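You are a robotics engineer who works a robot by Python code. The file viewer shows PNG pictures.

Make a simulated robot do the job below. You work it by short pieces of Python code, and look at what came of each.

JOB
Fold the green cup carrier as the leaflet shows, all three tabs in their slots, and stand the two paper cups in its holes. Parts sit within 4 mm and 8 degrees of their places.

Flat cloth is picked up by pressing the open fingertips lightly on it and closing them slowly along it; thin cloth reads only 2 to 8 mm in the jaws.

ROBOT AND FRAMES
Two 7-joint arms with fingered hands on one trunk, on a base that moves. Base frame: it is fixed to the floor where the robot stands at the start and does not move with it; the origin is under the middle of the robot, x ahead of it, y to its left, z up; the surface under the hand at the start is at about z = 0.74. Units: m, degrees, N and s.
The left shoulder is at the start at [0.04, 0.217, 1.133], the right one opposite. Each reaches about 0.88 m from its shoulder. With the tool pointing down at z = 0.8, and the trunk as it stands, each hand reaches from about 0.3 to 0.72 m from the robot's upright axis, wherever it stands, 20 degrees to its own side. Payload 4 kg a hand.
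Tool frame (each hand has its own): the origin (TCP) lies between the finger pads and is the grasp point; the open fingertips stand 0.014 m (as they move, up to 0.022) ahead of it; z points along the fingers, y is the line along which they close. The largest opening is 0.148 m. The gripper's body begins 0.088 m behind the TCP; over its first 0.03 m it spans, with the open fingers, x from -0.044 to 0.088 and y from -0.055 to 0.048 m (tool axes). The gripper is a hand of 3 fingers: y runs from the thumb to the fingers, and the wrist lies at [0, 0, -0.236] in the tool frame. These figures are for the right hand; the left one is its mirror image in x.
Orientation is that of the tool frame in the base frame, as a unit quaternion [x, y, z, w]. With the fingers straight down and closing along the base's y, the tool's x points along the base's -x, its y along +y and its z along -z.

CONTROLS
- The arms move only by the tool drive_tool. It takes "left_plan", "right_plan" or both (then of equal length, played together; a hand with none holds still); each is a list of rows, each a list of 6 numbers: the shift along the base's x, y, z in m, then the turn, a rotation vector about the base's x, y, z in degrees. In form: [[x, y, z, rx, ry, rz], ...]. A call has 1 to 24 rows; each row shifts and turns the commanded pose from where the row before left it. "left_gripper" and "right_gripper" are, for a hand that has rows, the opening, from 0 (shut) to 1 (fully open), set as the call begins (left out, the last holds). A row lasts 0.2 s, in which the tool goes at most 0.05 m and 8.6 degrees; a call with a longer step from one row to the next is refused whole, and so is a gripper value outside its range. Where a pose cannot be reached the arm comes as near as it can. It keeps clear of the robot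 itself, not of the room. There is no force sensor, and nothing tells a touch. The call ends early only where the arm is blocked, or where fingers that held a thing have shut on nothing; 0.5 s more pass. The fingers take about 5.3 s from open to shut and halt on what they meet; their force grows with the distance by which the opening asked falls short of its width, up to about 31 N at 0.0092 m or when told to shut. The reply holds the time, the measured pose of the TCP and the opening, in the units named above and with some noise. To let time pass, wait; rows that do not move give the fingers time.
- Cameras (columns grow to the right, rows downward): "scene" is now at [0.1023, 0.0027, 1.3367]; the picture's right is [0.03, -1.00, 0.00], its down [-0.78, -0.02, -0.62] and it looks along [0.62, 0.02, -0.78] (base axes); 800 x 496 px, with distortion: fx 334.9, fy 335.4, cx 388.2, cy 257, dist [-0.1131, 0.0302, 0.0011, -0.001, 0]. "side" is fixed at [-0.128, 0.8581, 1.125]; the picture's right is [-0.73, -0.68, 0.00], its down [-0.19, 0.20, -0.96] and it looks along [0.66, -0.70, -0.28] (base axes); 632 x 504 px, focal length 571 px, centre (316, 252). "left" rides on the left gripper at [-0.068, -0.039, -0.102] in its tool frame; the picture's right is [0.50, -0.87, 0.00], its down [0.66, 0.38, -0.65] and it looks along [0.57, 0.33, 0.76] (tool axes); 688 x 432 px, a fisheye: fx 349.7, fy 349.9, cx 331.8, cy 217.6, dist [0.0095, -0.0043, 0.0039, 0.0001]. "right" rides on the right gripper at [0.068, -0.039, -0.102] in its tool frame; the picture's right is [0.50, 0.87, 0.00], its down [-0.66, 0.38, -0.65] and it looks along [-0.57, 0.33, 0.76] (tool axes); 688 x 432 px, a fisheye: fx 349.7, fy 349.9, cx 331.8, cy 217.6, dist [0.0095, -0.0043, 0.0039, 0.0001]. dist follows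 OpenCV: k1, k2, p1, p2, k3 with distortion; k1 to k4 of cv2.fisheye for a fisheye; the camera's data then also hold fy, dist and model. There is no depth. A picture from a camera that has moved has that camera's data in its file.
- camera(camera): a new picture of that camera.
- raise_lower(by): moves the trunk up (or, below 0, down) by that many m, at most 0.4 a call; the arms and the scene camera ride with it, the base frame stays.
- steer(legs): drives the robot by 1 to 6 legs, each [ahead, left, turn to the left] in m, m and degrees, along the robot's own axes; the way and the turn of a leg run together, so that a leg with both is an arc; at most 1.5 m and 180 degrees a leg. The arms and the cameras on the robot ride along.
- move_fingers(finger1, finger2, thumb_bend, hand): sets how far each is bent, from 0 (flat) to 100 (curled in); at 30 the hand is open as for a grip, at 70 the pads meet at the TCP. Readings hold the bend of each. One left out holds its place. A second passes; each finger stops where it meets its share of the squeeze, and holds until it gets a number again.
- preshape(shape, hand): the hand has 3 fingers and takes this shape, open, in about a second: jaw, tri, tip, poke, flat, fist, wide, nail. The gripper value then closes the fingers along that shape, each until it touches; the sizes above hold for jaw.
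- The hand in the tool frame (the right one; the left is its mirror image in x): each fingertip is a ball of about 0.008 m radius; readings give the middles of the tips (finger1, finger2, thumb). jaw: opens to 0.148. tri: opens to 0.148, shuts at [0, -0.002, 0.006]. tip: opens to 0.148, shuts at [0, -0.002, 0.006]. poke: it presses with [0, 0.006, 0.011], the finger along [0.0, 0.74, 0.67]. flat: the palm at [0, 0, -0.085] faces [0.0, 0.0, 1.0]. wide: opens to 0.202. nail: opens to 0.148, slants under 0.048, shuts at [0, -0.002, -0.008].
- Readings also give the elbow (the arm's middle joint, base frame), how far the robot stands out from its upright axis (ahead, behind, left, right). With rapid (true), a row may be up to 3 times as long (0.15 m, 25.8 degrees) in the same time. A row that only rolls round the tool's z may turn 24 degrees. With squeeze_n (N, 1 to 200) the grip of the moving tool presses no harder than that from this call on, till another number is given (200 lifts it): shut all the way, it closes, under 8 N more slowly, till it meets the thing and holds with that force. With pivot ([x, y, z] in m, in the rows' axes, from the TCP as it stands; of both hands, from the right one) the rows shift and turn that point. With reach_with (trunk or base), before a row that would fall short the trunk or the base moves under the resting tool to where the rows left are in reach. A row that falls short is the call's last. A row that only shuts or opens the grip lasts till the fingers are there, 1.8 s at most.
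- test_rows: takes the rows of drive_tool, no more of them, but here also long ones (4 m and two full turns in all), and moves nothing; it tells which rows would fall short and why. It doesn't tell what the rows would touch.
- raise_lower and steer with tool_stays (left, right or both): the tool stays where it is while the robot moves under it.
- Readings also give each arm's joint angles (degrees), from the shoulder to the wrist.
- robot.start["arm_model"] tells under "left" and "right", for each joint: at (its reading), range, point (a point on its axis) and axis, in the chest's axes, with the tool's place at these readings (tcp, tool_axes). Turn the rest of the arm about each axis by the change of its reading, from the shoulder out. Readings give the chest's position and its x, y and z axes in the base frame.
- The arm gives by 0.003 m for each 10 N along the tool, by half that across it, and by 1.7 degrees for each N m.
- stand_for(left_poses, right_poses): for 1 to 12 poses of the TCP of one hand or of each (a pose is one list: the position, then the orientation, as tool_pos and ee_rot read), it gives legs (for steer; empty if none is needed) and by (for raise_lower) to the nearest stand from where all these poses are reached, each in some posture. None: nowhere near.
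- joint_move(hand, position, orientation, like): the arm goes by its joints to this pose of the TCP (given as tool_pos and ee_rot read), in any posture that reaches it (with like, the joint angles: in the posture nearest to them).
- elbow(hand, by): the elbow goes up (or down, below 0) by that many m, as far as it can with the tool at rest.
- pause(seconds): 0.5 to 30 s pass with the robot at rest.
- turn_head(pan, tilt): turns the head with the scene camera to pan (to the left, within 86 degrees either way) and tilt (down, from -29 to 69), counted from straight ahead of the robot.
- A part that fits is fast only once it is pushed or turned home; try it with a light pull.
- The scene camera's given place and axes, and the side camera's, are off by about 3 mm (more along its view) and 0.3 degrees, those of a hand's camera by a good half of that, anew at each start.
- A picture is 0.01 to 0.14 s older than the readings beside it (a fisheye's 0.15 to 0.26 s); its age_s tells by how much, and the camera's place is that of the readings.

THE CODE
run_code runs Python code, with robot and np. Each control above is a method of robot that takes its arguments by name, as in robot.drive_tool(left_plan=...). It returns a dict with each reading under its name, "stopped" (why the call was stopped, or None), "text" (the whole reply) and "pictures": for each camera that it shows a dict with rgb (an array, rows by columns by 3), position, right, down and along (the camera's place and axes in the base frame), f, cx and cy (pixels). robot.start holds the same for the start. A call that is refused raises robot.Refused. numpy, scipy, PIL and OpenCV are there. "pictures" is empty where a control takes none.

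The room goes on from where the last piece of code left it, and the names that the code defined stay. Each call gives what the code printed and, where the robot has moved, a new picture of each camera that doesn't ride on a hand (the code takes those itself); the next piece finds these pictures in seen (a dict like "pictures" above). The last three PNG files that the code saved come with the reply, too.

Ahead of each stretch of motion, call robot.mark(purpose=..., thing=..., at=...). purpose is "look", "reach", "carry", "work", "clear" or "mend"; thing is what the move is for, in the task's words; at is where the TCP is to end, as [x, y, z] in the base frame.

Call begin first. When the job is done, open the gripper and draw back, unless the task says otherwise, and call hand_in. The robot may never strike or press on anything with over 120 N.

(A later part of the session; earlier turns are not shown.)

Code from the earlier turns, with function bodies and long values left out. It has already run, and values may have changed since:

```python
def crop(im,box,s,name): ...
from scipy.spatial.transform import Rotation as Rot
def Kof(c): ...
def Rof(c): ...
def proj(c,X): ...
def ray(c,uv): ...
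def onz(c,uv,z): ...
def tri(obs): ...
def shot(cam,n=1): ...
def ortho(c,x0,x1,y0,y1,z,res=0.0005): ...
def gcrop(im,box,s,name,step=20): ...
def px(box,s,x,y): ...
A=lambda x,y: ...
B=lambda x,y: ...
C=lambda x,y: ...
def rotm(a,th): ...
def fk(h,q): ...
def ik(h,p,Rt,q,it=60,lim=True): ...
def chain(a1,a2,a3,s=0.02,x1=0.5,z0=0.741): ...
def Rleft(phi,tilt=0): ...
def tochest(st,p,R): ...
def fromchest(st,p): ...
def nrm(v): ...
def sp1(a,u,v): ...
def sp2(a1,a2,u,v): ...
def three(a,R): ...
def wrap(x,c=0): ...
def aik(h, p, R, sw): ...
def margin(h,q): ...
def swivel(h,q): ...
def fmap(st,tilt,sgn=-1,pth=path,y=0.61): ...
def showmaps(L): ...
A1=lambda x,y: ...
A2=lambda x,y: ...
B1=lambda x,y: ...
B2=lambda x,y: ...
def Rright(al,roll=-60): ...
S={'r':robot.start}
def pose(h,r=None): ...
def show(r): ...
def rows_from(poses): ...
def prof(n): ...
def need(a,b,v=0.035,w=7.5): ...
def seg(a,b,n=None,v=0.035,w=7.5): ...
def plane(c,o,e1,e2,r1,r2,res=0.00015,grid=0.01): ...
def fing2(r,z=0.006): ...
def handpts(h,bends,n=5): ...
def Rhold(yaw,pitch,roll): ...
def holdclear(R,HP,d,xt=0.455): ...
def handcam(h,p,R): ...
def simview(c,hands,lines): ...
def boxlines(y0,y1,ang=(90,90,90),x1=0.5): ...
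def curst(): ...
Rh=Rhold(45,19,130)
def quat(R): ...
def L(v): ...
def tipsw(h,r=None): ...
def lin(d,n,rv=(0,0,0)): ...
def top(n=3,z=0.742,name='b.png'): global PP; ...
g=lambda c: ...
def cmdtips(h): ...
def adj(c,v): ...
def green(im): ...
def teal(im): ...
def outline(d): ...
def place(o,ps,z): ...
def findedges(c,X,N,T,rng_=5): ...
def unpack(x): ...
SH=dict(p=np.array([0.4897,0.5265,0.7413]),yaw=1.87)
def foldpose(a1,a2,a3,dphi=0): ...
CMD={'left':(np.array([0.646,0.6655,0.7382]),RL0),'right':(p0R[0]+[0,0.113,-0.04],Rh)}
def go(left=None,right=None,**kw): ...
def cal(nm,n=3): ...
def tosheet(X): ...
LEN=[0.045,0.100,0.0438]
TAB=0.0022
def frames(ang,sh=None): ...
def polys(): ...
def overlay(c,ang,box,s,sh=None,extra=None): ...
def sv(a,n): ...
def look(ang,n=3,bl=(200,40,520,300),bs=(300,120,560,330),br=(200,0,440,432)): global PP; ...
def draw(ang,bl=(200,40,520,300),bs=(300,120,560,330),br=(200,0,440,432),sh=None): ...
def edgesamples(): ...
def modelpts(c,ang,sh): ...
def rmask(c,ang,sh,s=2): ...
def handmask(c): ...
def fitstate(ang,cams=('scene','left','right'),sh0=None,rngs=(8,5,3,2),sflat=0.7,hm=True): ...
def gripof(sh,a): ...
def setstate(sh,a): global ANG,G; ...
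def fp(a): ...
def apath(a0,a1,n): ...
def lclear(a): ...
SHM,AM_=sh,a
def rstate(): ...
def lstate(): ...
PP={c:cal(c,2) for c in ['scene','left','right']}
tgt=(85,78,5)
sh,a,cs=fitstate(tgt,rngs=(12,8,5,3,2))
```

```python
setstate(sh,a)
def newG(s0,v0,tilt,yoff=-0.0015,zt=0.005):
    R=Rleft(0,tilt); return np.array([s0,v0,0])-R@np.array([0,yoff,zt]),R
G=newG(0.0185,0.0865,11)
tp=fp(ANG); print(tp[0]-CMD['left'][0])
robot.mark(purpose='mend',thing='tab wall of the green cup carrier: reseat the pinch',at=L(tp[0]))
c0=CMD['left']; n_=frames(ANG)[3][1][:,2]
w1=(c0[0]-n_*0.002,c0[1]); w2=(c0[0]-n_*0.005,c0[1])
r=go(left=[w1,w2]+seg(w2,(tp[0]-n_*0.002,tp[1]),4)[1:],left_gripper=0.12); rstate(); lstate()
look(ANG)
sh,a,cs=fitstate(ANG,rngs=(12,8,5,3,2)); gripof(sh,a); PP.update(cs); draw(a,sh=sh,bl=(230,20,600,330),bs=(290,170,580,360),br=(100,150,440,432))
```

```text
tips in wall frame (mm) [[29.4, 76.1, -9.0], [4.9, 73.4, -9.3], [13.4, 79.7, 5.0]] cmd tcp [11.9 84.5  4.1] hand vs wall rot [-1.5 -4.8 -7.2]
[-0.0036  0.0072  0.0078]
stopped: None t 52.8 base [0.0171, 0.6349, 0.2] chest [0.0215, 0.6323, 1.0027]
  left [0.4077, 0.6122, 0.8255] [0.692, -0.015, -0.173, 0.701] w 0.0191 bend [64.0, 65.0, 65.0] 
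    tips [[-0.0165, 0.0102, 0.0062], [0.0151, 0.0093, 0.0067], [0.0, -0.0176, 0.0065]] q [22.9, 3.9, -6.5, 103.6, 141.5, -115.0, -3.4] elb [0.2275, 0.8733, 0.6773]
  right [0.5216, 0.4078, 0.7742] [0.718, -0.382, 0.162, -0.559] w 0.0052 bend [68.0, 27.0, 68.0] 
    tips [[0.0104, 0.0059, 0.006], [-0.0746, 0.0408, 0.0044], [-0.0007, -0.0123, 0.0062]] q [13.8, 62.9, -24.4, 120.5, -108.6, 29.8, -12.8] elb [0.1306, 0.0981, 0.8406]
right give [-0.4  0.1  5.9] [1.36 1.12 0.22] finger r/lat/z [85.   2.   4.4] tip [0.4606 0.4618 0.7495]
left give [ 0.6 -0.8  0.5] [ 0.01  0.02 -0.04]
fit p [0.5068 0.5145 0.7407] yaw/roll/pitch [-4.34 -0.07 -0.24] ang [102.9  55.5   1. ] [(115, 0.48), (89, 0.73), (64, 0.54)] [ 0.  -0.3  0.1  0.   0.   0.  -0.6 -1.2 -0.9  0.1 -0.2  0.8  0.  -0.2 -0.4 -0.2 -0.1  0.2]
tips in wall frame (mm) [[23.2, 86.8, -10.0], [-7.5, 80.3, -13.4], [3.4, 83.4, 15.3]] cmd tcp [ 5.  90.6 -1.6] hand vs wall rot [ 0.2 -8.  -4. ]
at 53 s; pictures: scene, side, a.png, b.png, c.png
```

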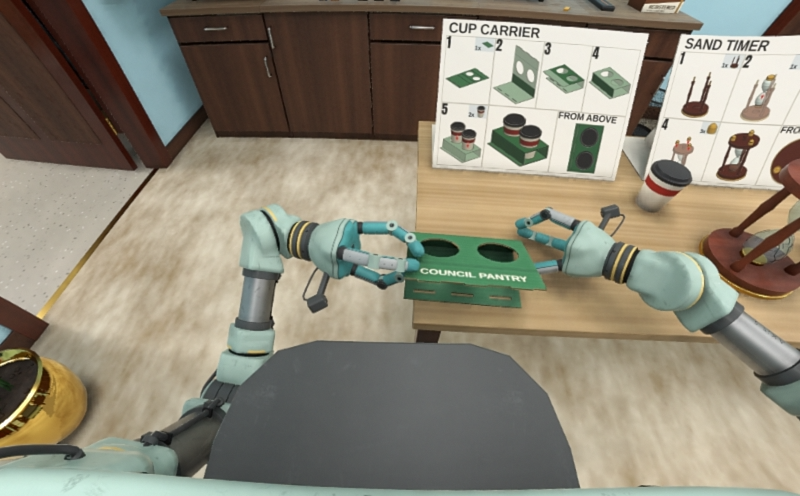

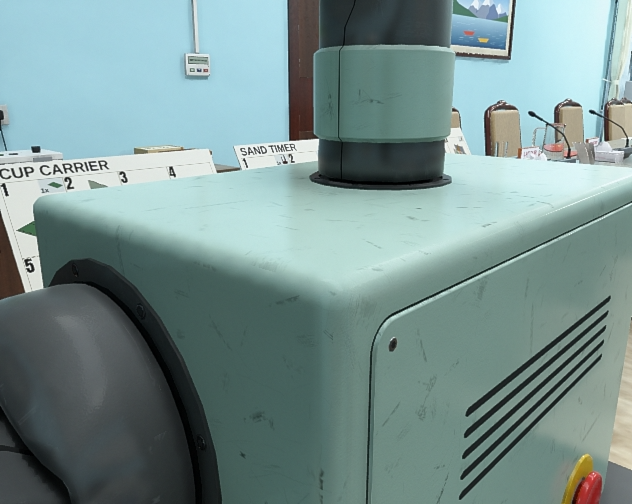

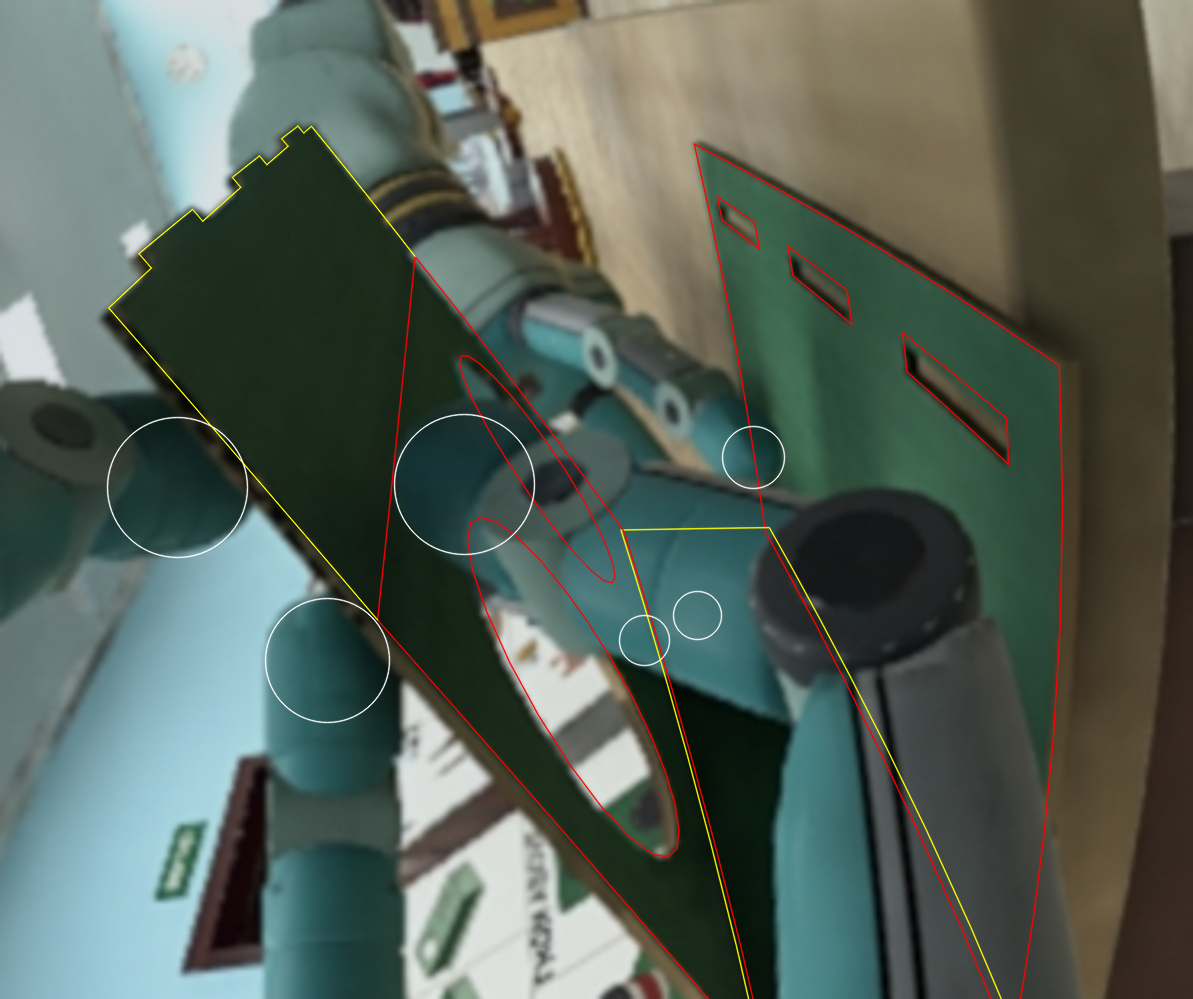

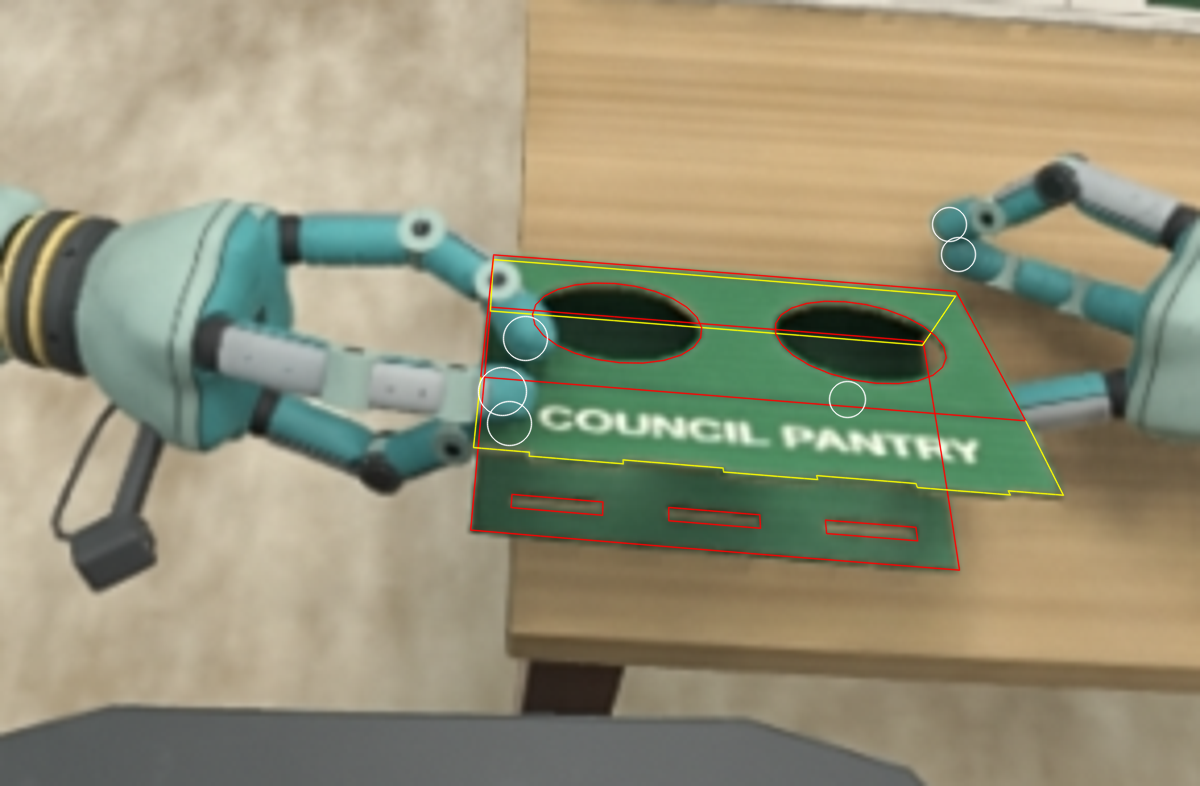

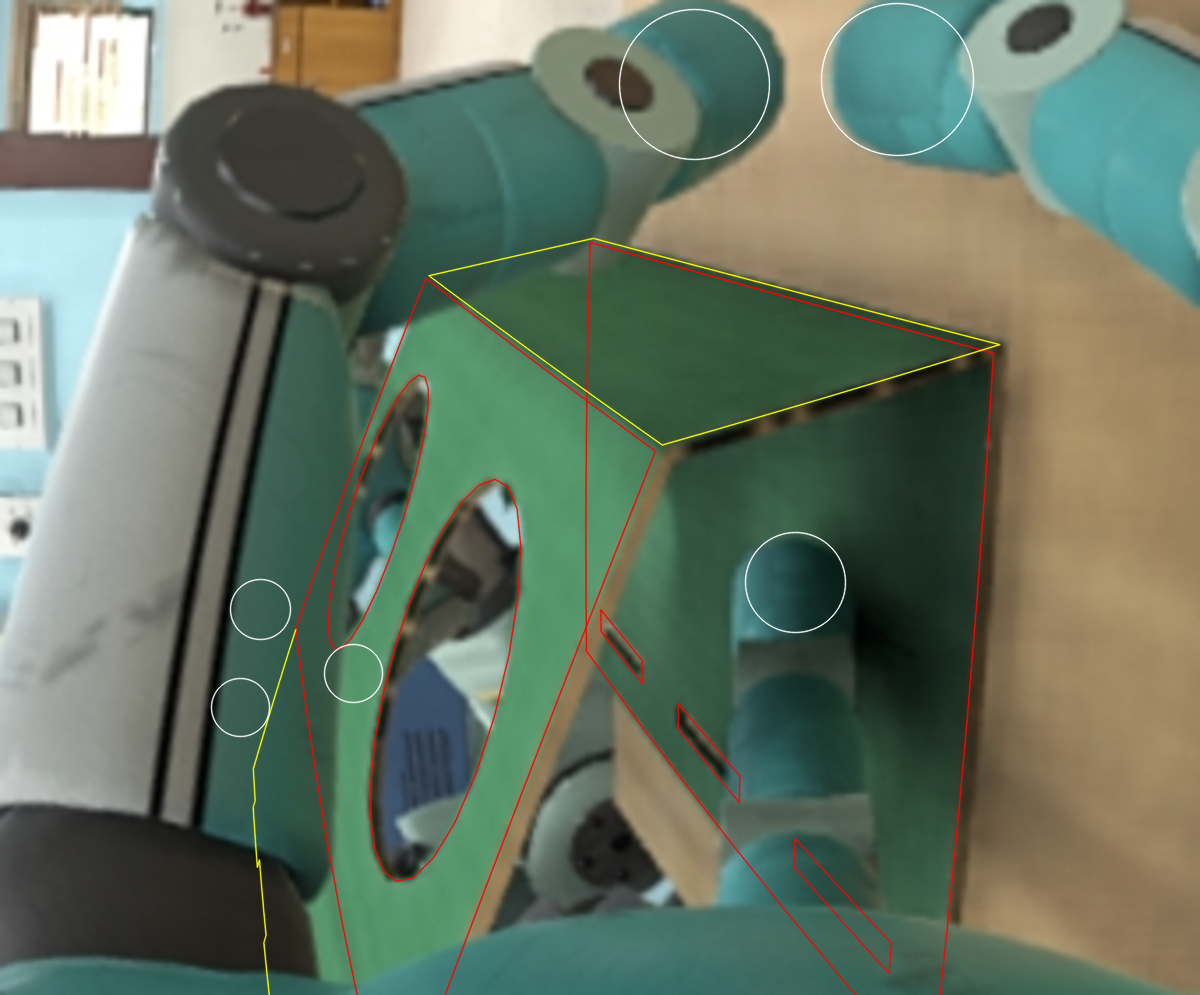

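```python
setstate(sh,a); G=newG(0.0185,0.0865,11); tp=fp(ANG)
r=go(left=seg(CMD['left'],tp,4)[1:])
r=go(left=[CMD['left']],left_gripper=0.0); rstate(); lstate()
look(ANG)
sh,a,cs=fitstate(ANG,rngs=(12,8,5,3,2)); gripof(sh,a); PP.update(cs); draw(a,sh=sh,bl=(230,20,600,330),bs=(290,170,580,360),br=(100,150,440,432))
```

```text
tips in wall frame (mm) [[23.2, 86.8, -10.0], [-7.5, 80.3, -13.4], [3.4, 83.4, 15.3]] cmd tcp [ 5.  90.6 -1.6] hand vs wall rot [ 0.2 -8.  -4. ]
stopped: None t 54.0 base [0.0171, 0.6349, 0.2] chest [0.0214, 0.6324, 1.0027]
  left [0.3943, 0.613, 0.8311] [0.682, 0.033, -0.218, 0.698] w 0.0191 bend [64.0, 65.0, 65.0] 
    tips [[-0.0165, 0.0102, 0.0062], [0.0151, 0.0093, 0.0067], [0.0, -0.0176, 0.0065]] q [21.0, 5.4, -7.5, 106.6, 141.1, -110.9, 2.6] elb [0.2151, 0.8814, 0.6747]
  right [0.5215, 0.4078, 0.7742] [0.718, -0.382, 0.162, -0.559] w 0.0052 bend [68.0, 27.0, 68.0] 
    tips [[0.0104, 0.0059, 0.006], [-0.0746, 0.0408, 0.0044], [-0.0007, -0.0123, 0.0062]] q [13.8, 62.9, -24.4, 120.5, -108.6, 29.8, -12.8] elb [0.1306, 0.0981, 0.8406]
stopped: None t 55.7 base [0.0171, 0.6349, 0.2] chest [0.0214, 0.6324, 1.0027]
  left [0.3948, 0.6124, 0.8307] [0.682, 0.033, -0.219, 0.697] w 0.0015 bend [71.0, 71.0, 69.0] 
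    tips [[-0.0059, 0.0045, 0.0042], [0.0048, 0.0043, 0.0055], [0.0002, -0.0084, 0.0059]] q [21.0, 5.4, -7.5, 106.7, 141.1, -110.8, 2.7] elb [0.2151, 0.8814, 0.6747]
  right [0.5216, 0.408, 0.7741] [0.717, -0.384, 0.162, -0.559] w 0.0052 bend [68.0, 27.0, 68.0] 
    tips [[0.0104, 0.0059, 0.006], [-0.0768, 0.04, 0.0036], [-0.0007, -0.0123, 0.0062]] q [13.7, 62.8, -24.4, 120.5, -108.8, 29.8, -12.6] elb [0.1318, 0.098, 0.8393]
right give [-0.4  0.3  5.8] [1.46 1.23 0.01] finger r/lat/z [86.5  3.8  3.6] tip [0.4591 0.4634 0.751 ]
left give [-0.3 -2.3  1.4] [-0.03 -0.04 -0.02]
fit p [0.5072 0.5147 0.74  ] yaw/roll/pitch [-4.44 -0.02 -0.08] ang [105.   52.7   2.1] [(127, 0.46), (91, 0.64), (65, 0.56)] [-0.1 -0.3 -0.   0.   0.  -0.  -0.8 -0.8 -1.2  0.1  0.   0.1  0.2 -0.4 -1.3 -0.1  0.1  0. ]
tips in wall frame (mm) [[24.4, 85.6, -7.7], [14.1, 82.3, -7.5], [18.8, 82.8, 5.2]] cmd tcp [17.2 90.9 -1.9] hand vs wall rot [ 0.   0.3 -4.1]
at 56 s; pictures: scene, side, a.png, b.png, c.png
```

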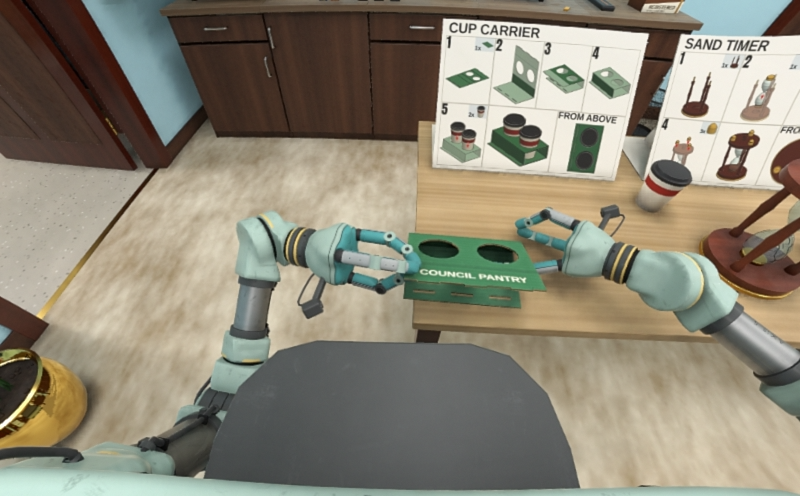

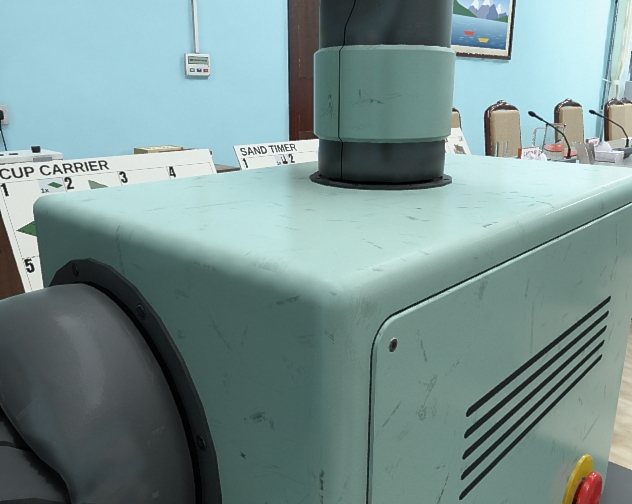

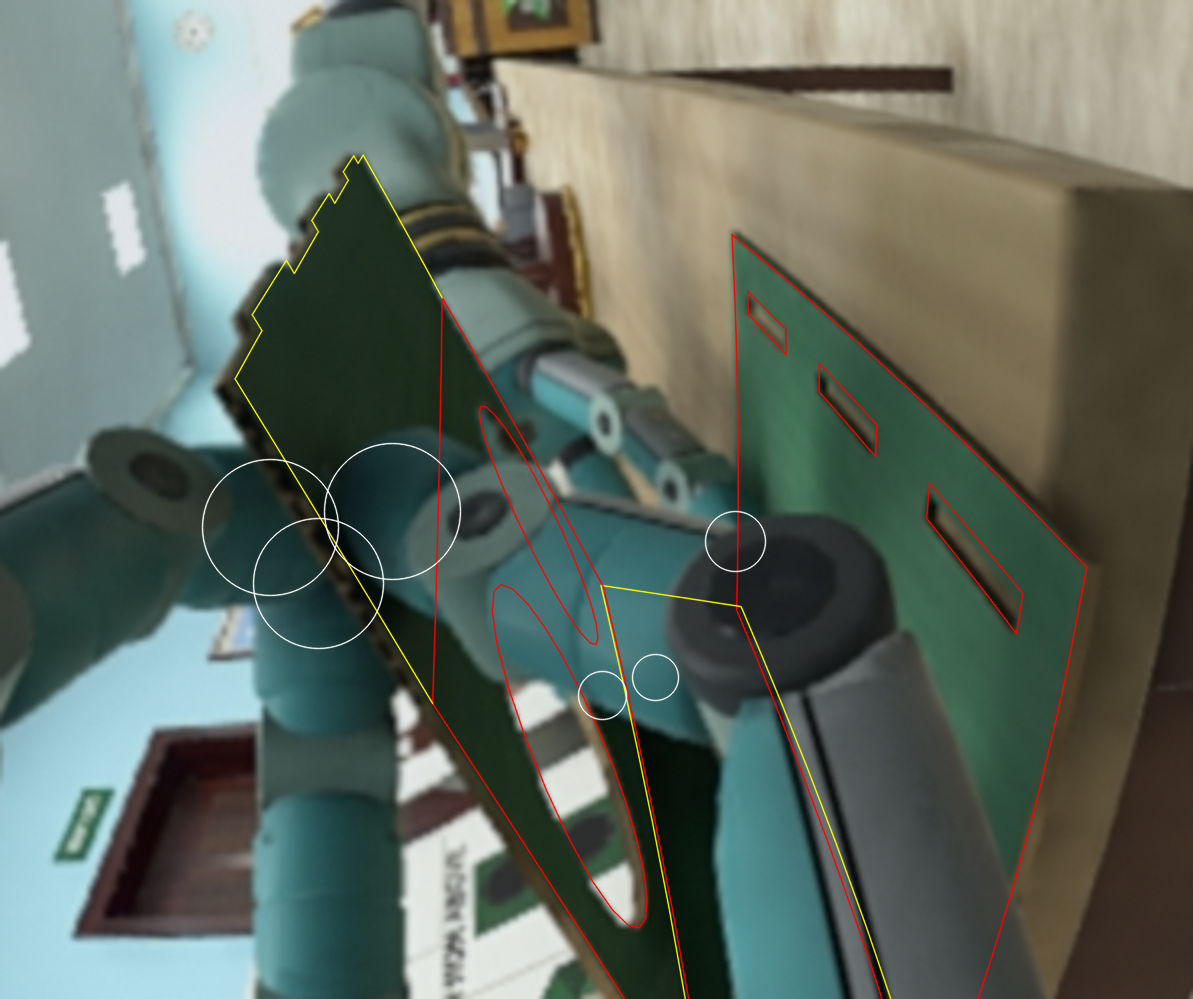

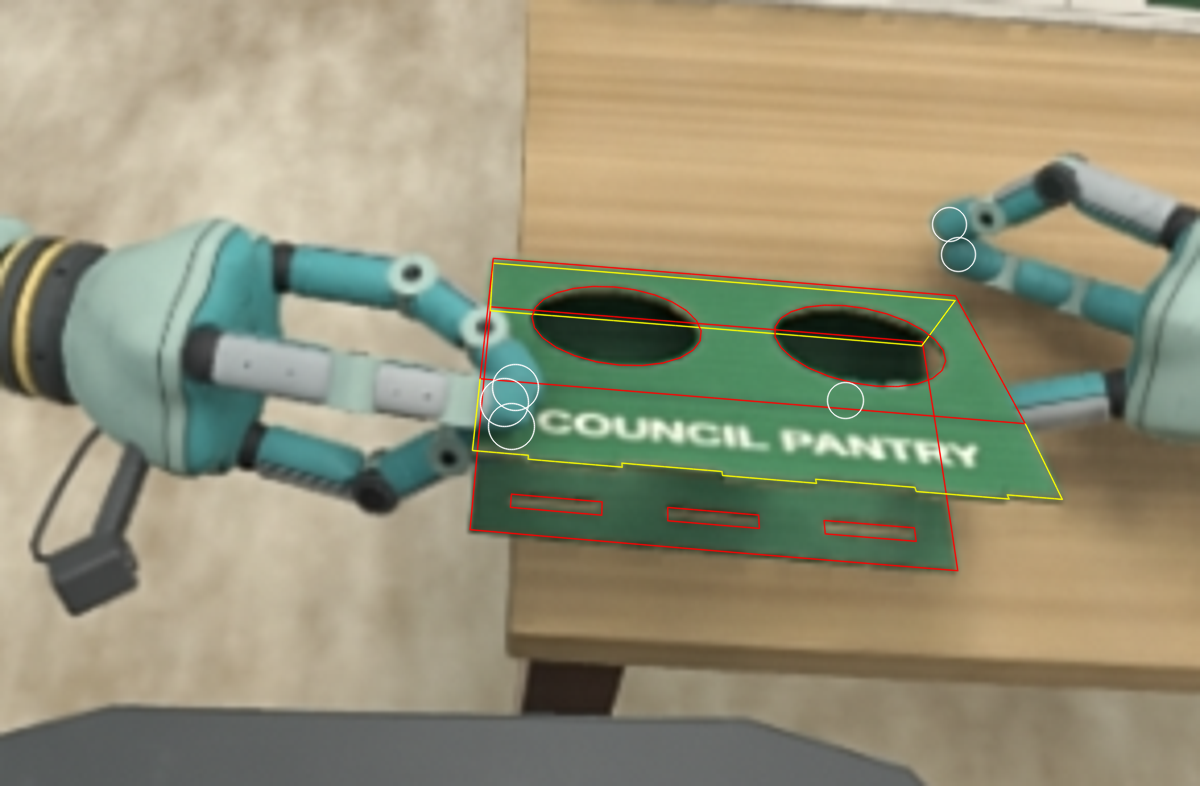

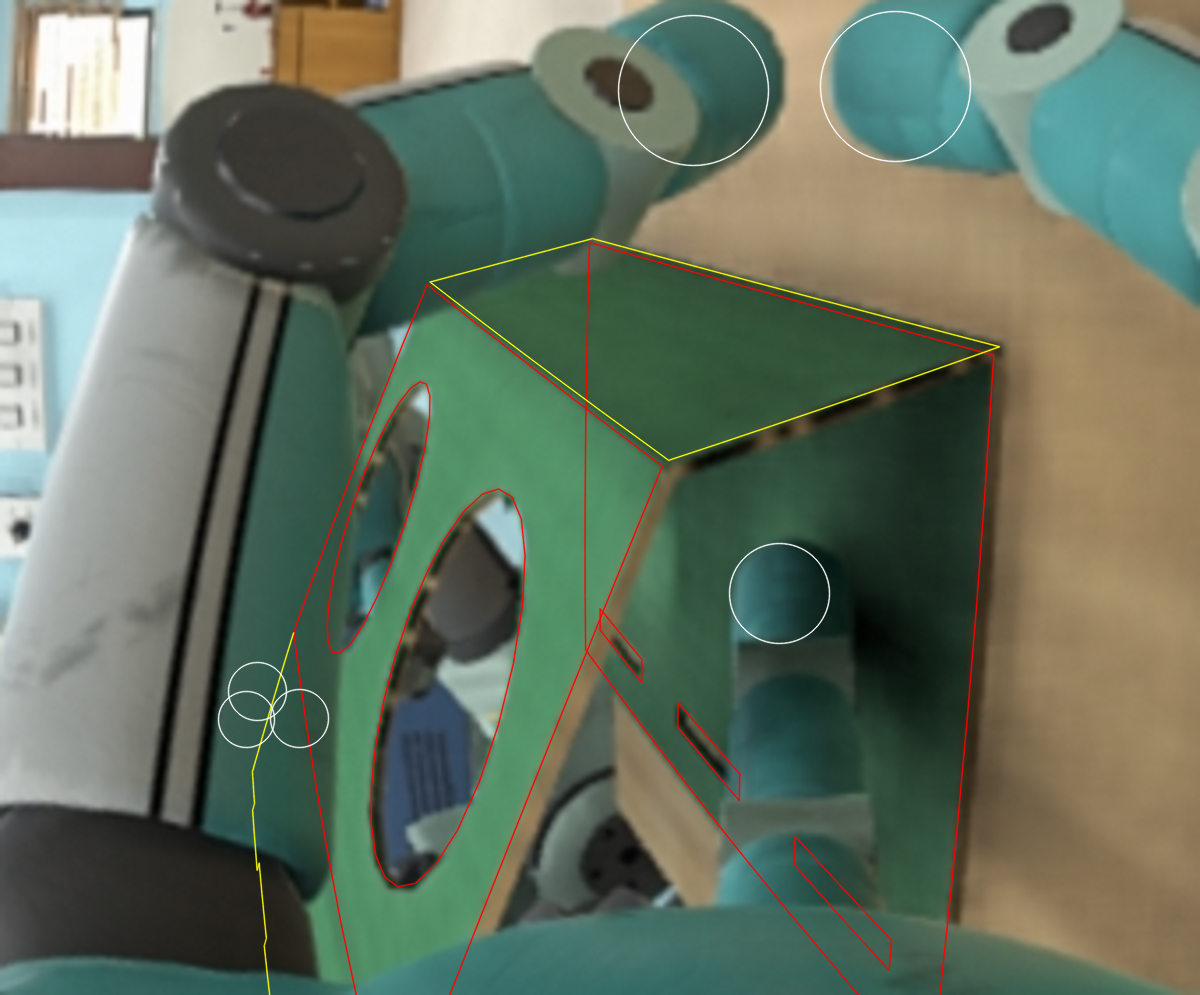

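```python
setstate(sh,a)
def tabpos(a,sh=None):
    F=frames(a,sh); p,R=F[3]; q,Q=F[0]; return np.round(((p+R[:,0]*(LEN[2]+TAB))-q)@Q*1000,1)[[0,2]]
for t in [(94,88,3),(74,111,3),(73,113,3),(75,114,3),(80,95,35),(88,87,60),(90,86,90),(90,86,108),(90,84,112),(90,90,90)]: print(t,[float(v) for v in lclear(t)],tabpos(t))
tgt=(82,101,3)
robot.mark(purpose='work',thing='green cup carrier: fold the top over',at=L(fp((74,111,3))[0]))
pp=[(104.5,55,2),(103.5,59.5,2),(102,65,2.5),(100,71,3),(98,77,3),(95.5,83,3),(92.5,88.5,3),(89,93.5,3),(85,98,3),tgt]
r=go(left=[fp(t) for t in pp]); rstate(); lstate()
look(tgt)
sh,a,cs=fitstate(tgt,rngs=(12,8,5,3,2)); gripof(sh,a); PP.update(cs); draw(a,sh=sh,bl=(230,20,600,330),bs=(290,170,580,360),br=(100,150,440,432))
```

```text
tips in wall frame (mm) [[24.4, 85.6, -7.7], [14.1, 82.3, -7.5], [18.8, 82.8, 5.2]] cmd tcp [17.2 90.9 -1.9] hand vs wall rot [ 0.   0.3 -4.1]
(94, 88, 3) [6.4, 73.9, 10.4] [-148.9   37.4]
(74, 111, 3) [-0.2, 73.6, 10.4] [-132.8   28.1]
(73, 113, 3) [-2.3, 73.4, 10.4] [-131.7   25.4]
(75, 114, 3) [-6.6, 73.2, 10.4] [-132.1   18.3]
(80, 95, 35) [14.3, 77.3, 9.9] [-131.6   30. ]
(88, 87, 60) [17.2, 68.4, 9.7] [-124.4   16. ]
(90, 86, 90) [8.8, 58.3, 5.5] [-103.     6.1]
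(90, 86, 108) [5.6, 56.7, -2.0] [-88.6   7.3]
(90, 84, 112) [8.5, 57.0, -3.7] [-86.8  11.2]
(90, 90, 90) [1.9, 57.8, 5.5] [-100.   -1.]
stopped: None t 58.1 base [0.0171, 0.6349, 0.2] chest [0.0213, 0.6327, 1.0029]
  left [0.4041, 0.6128, 0.7809] [0.703, -0.131, -0.059, 0.696] w 0.0015 bend [71.0, 71.0, 69.0] 
    tips [[-0.0059, 0.0045, 0.0042], [0.0048, 0.0043, 0.0055], [0.0002, -0.0084, 0.0059]] q [20.2, 1.6, -3.7, 100.7, 141.4, -124.6, -21.2] elb [0.2088, 0.8606, 0.6715]
  right [0.5217, 0.408, 0.7732] [0.717, -0.384, 0.163, -0.559] w 0.0052 bend [68.0, 26.0, 68.0] 
    tips [[0.0104, 0.0059, 0.006], [-0.0768, 0.04, 0.0036], [-0.0007, -0.0123, 0.0062]] q [13.6, 62.7, -24.3, 120.5, -109.2, 29.8, -12.3] elb [0.1288, 0.096, 0.8381]
right give [-0.3  0.3  4.9] [ 1.42  1.15 -0.05] finger r/lat/z [86.5  3.8  3.6] tip [0.4593 0.4635 0.75  ]
left give [ 0.4 -1.2  0.5] [ 0.25 -0.17 -0.12]
fit p [0.5048 0.515  0.7409] yaw/roll/pitch [-5.01 -0.23  0.34] ang [ 78.3 104.3   5.3] [(155, 0.48), (14, 0.47), (38, 0.87)] [ 0.2 -0.4  0.3  0.   0.  -0.  -0.5 -0.2 -0.7  0.1  0.1  0.1 -0.3  1.5 -0.1 -0.2  0.  -0.2]
tips in wall frame (mm) [[23.8, 85.4, -8.7], [13.6, 82.2, -8.0], [18.7, 82.7, 4.4]] cmd tcp [18.  89.6 -3.5] hand vs wall rot [-0.4  2.5 -4.6]
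at 58 s; pictures: scene, side, a.png, b.png, c.png
```

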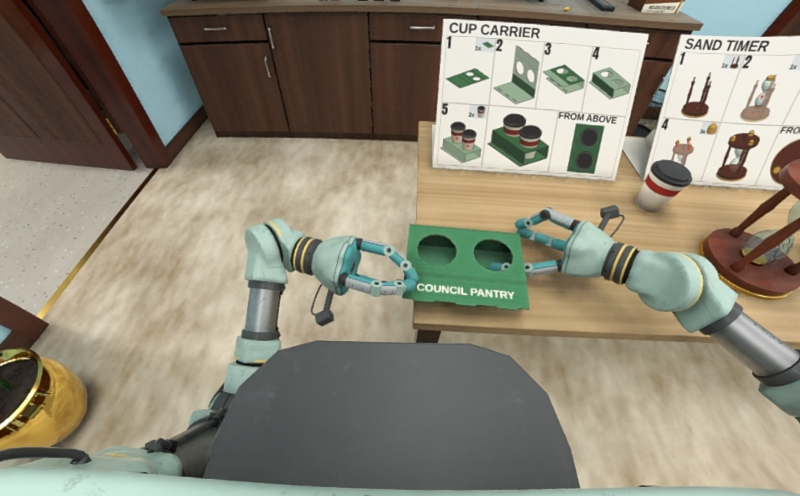

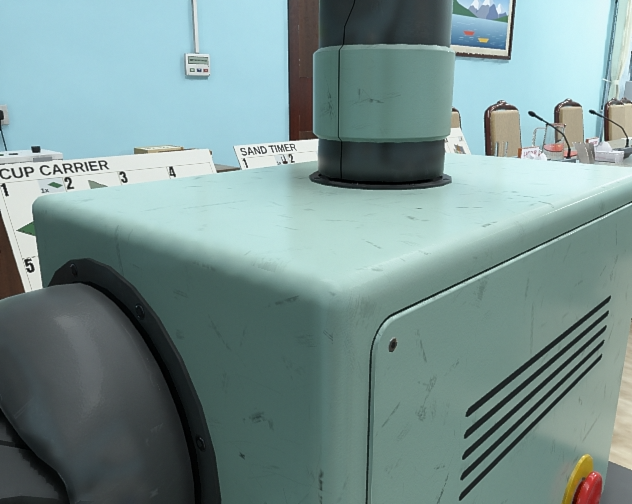

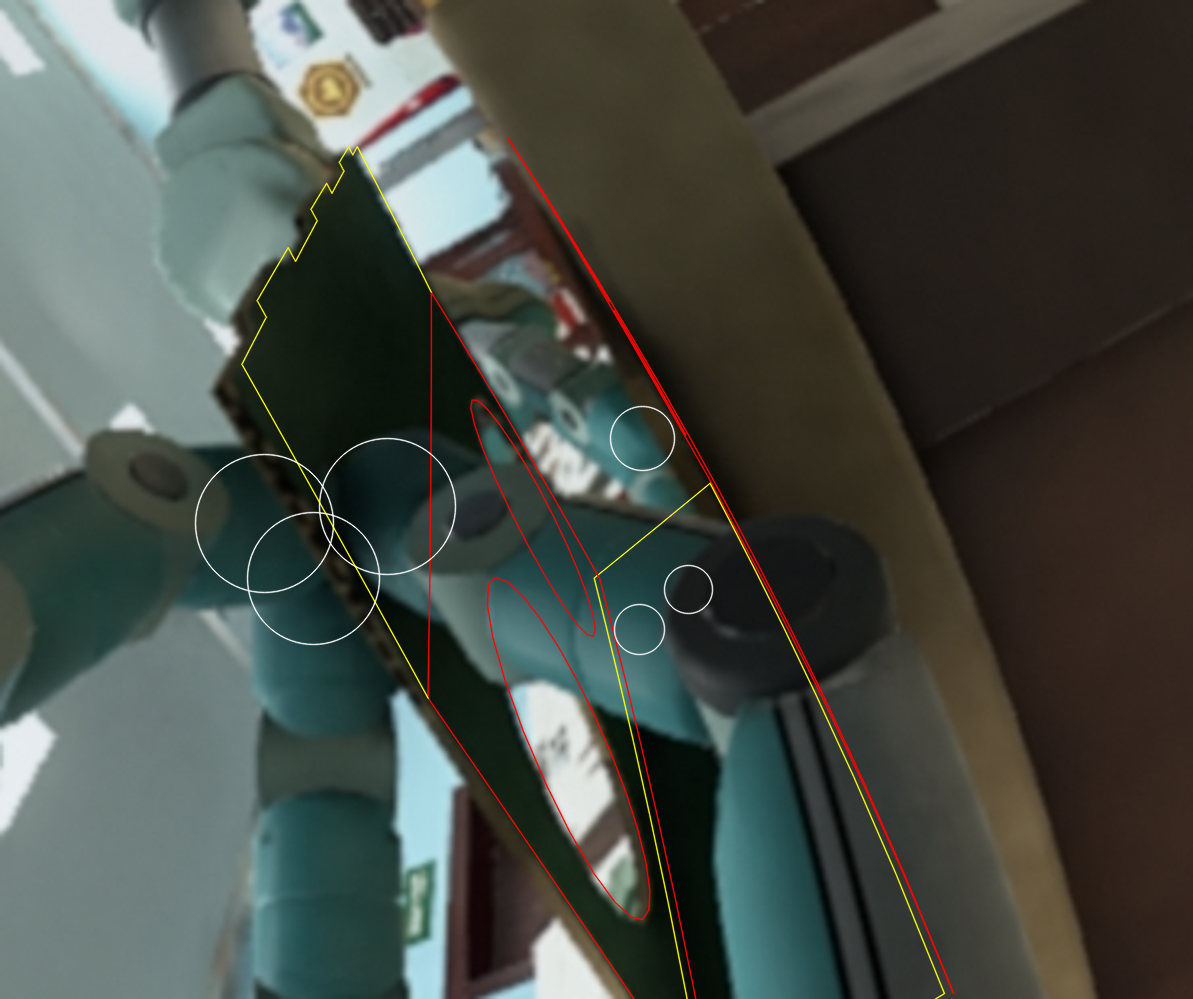

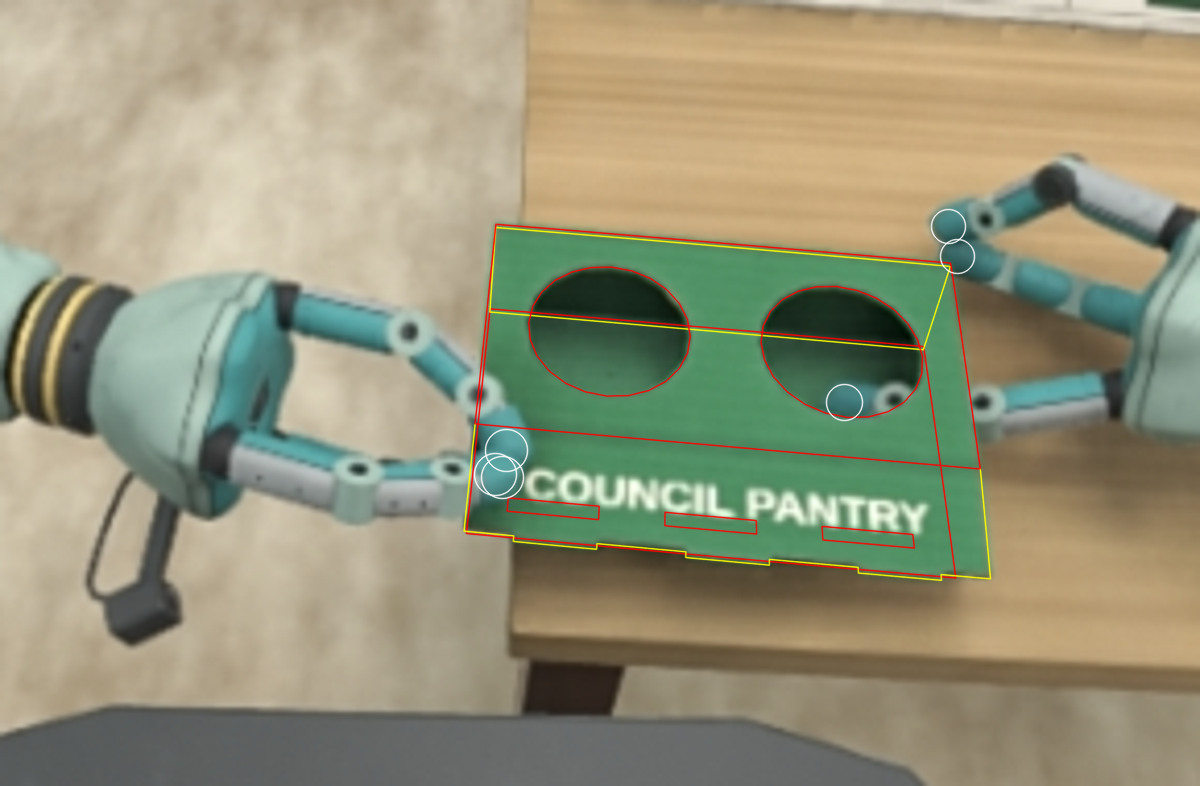

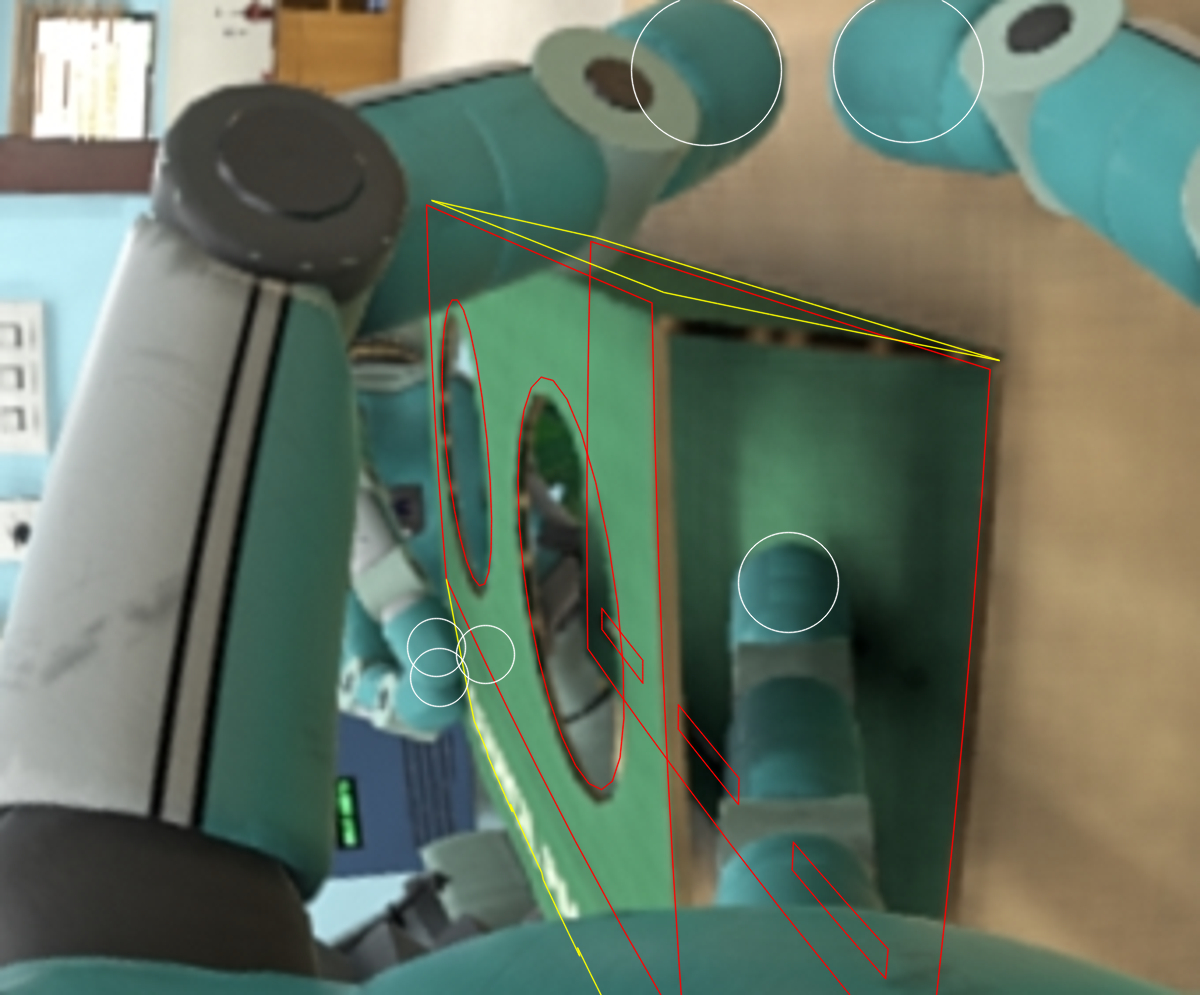

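```python
SH['yaw']=-4.6; SH['p']=np.array([0.5074,0.5147,0.741])
r=go(left=[fp(t) for t in [(78,105,3),(73.5,109.5,3),(71.5,112,3)]])
look((71.5,112,3),n=2)
sh,a,cs=fitstate((71.5,112,3),rngs=(5,3,2)); PPa=dict(PP); sv(overlay(cs['right'],a,(100,150,440,432),3.5,sh=sh),'d.png')
tgt=(88,86,62)
robot.mark(purpose='work',thing='green cup carrier: fold the tab wall down',at=L(fp((90,86,90))[0]))
pp=[(73,108,7),(75.5,103,14),(78,98,22),(80.5,94,30),(83,91,38),(85,88.5,46),(86.5,87,53),(87.5,86.3,59),tgt]
r=go(left=[fp(t) for t in pp]); rstate(); lstate()
look(tgt)
sh,a,cs=fitstate(tgt,rngs=(8,5,3,2)); gripof(sh,a); PP.update(cs); draw(a,sh=sh,bl=(230,20,600,330),bs=(330,200,560,340),br=(180,200,440,432))
```

```text
stopped: None t 59.4 base [0.0171, 0.6349, 0.2] chest [0.0213, 0.6327, 1.0029]
  left [0.4121, 0.613, 0.7786] [0.701, -0.134, -0.056, 0.698] w 0.0015 bend [71.0, 71.0, 69.0] 
    tips [[-0.0059, 0.0045, 0.0042], [0.0048, 0.0043, 0.0055], [0.0002, -0.0084, 0.0059]] q [21.2, 1.4, -3.6, 98.3, 141.5, -125.0, -22.7] elb [0.2152, 0.8593, 0.6738]
  right [0.5217, 0.4079, 0.7732] [0.717, -0.384, 0.163, -0.559] w 0.0052 bend [68.0, 26.0, 68.0] 
    tips [[0.0104, 0.0059, 0.006], [-0.0768, 0.04, 0.0036], [-0.0007, -0.0123, 0.0062]] q [13.6, 62.6, -24.3, 120.5, -109.2, 29.8, -12.2] elb [0.1288, 0.096, 0.8381]
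fit p [0.506  0.5142 0.741 ] yaw/roll/pitch [-4.83 -0.32 -0.27] ang [ 71.3 112.6  13.3] [(153, 0.49), (10, 0.24), (39, 0.73)] [ 0.3 -0.1  0.1  0.   0.  -0.   0.1  0.7 -0.2 -0.   0.2  0.3 -0.   1.1  0.6 -0.2 -0.1 -0. ]
stopped: None t 61.7 base [0.0171, 0.6349, 0.2] chest [0.0214, 0.6326, 1.0026]
  left [0.4072, 0.6145, 0.782] [0.639, -0.413, 0.245, 0.601] w 0.0014 bend [73.0, 71.0, 69.0] 
    tips [[0.0011, 0.0079, 0.0021], [0.0076, 0.001, 0.005], [0.0002, -0.0084, 0.0059]] q [20.5, -0.1, -1.5, 108.1, 135.5, -129.0, -61.1] elb [0.2164, 0.8522, 0.6731]
  right [0.5218, 0.4079, 0.7731] [0.716, -0.385, 0.163, -0.559] w 0.0052 bend [68.0, 26.0, 68.0] 
    tips [[0.0104, 0.0059, 0.006], [-0.0768, 0.04, 0.0036], [-0.0007, -0.0123, 0.0062]] q [13.6, 62.6, -24.3, 120.6, -109.4, 29.8, -12.0] elb [0.1288, 0.096, 0.8381]
right give [-0.2  0.2  4.8] [ 1.5   1.19 -0.17] finger r/lat/z [86.5  3.8  3.6] tip [0.4595 0.4635 0.75  ]
left give [ 1.2  0.4 -1.2] [0.13 0.15 0.13]
fit p [0.5047 0.5154 0.7415] yaw/roll/pitch [-5.26 -0.22  0.25] ang [ 76.2 102.6  31.8] [(157, 0.49), (19, 0.9), (46, 1.2)] [-0.2  0.4  0.2 -0.   0.   0.1 -0.1 -0.8  1.9  0.1  0.1  0.1 -0.9 -1.8  0.4 -0.7 -0.  -0.1]
tips in wall frame (mm) [[19.3, 87.2, -12.1], [11.0, 83.3, -8.3], [13.9, 83.9, 3.4]] cmd tcp [17.  89.1 -6.3] hand vs wall rot [  0.3 -24.8  -4.4]
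at 62 s; pictures: scene, side, a.png, b.png, c.png
```

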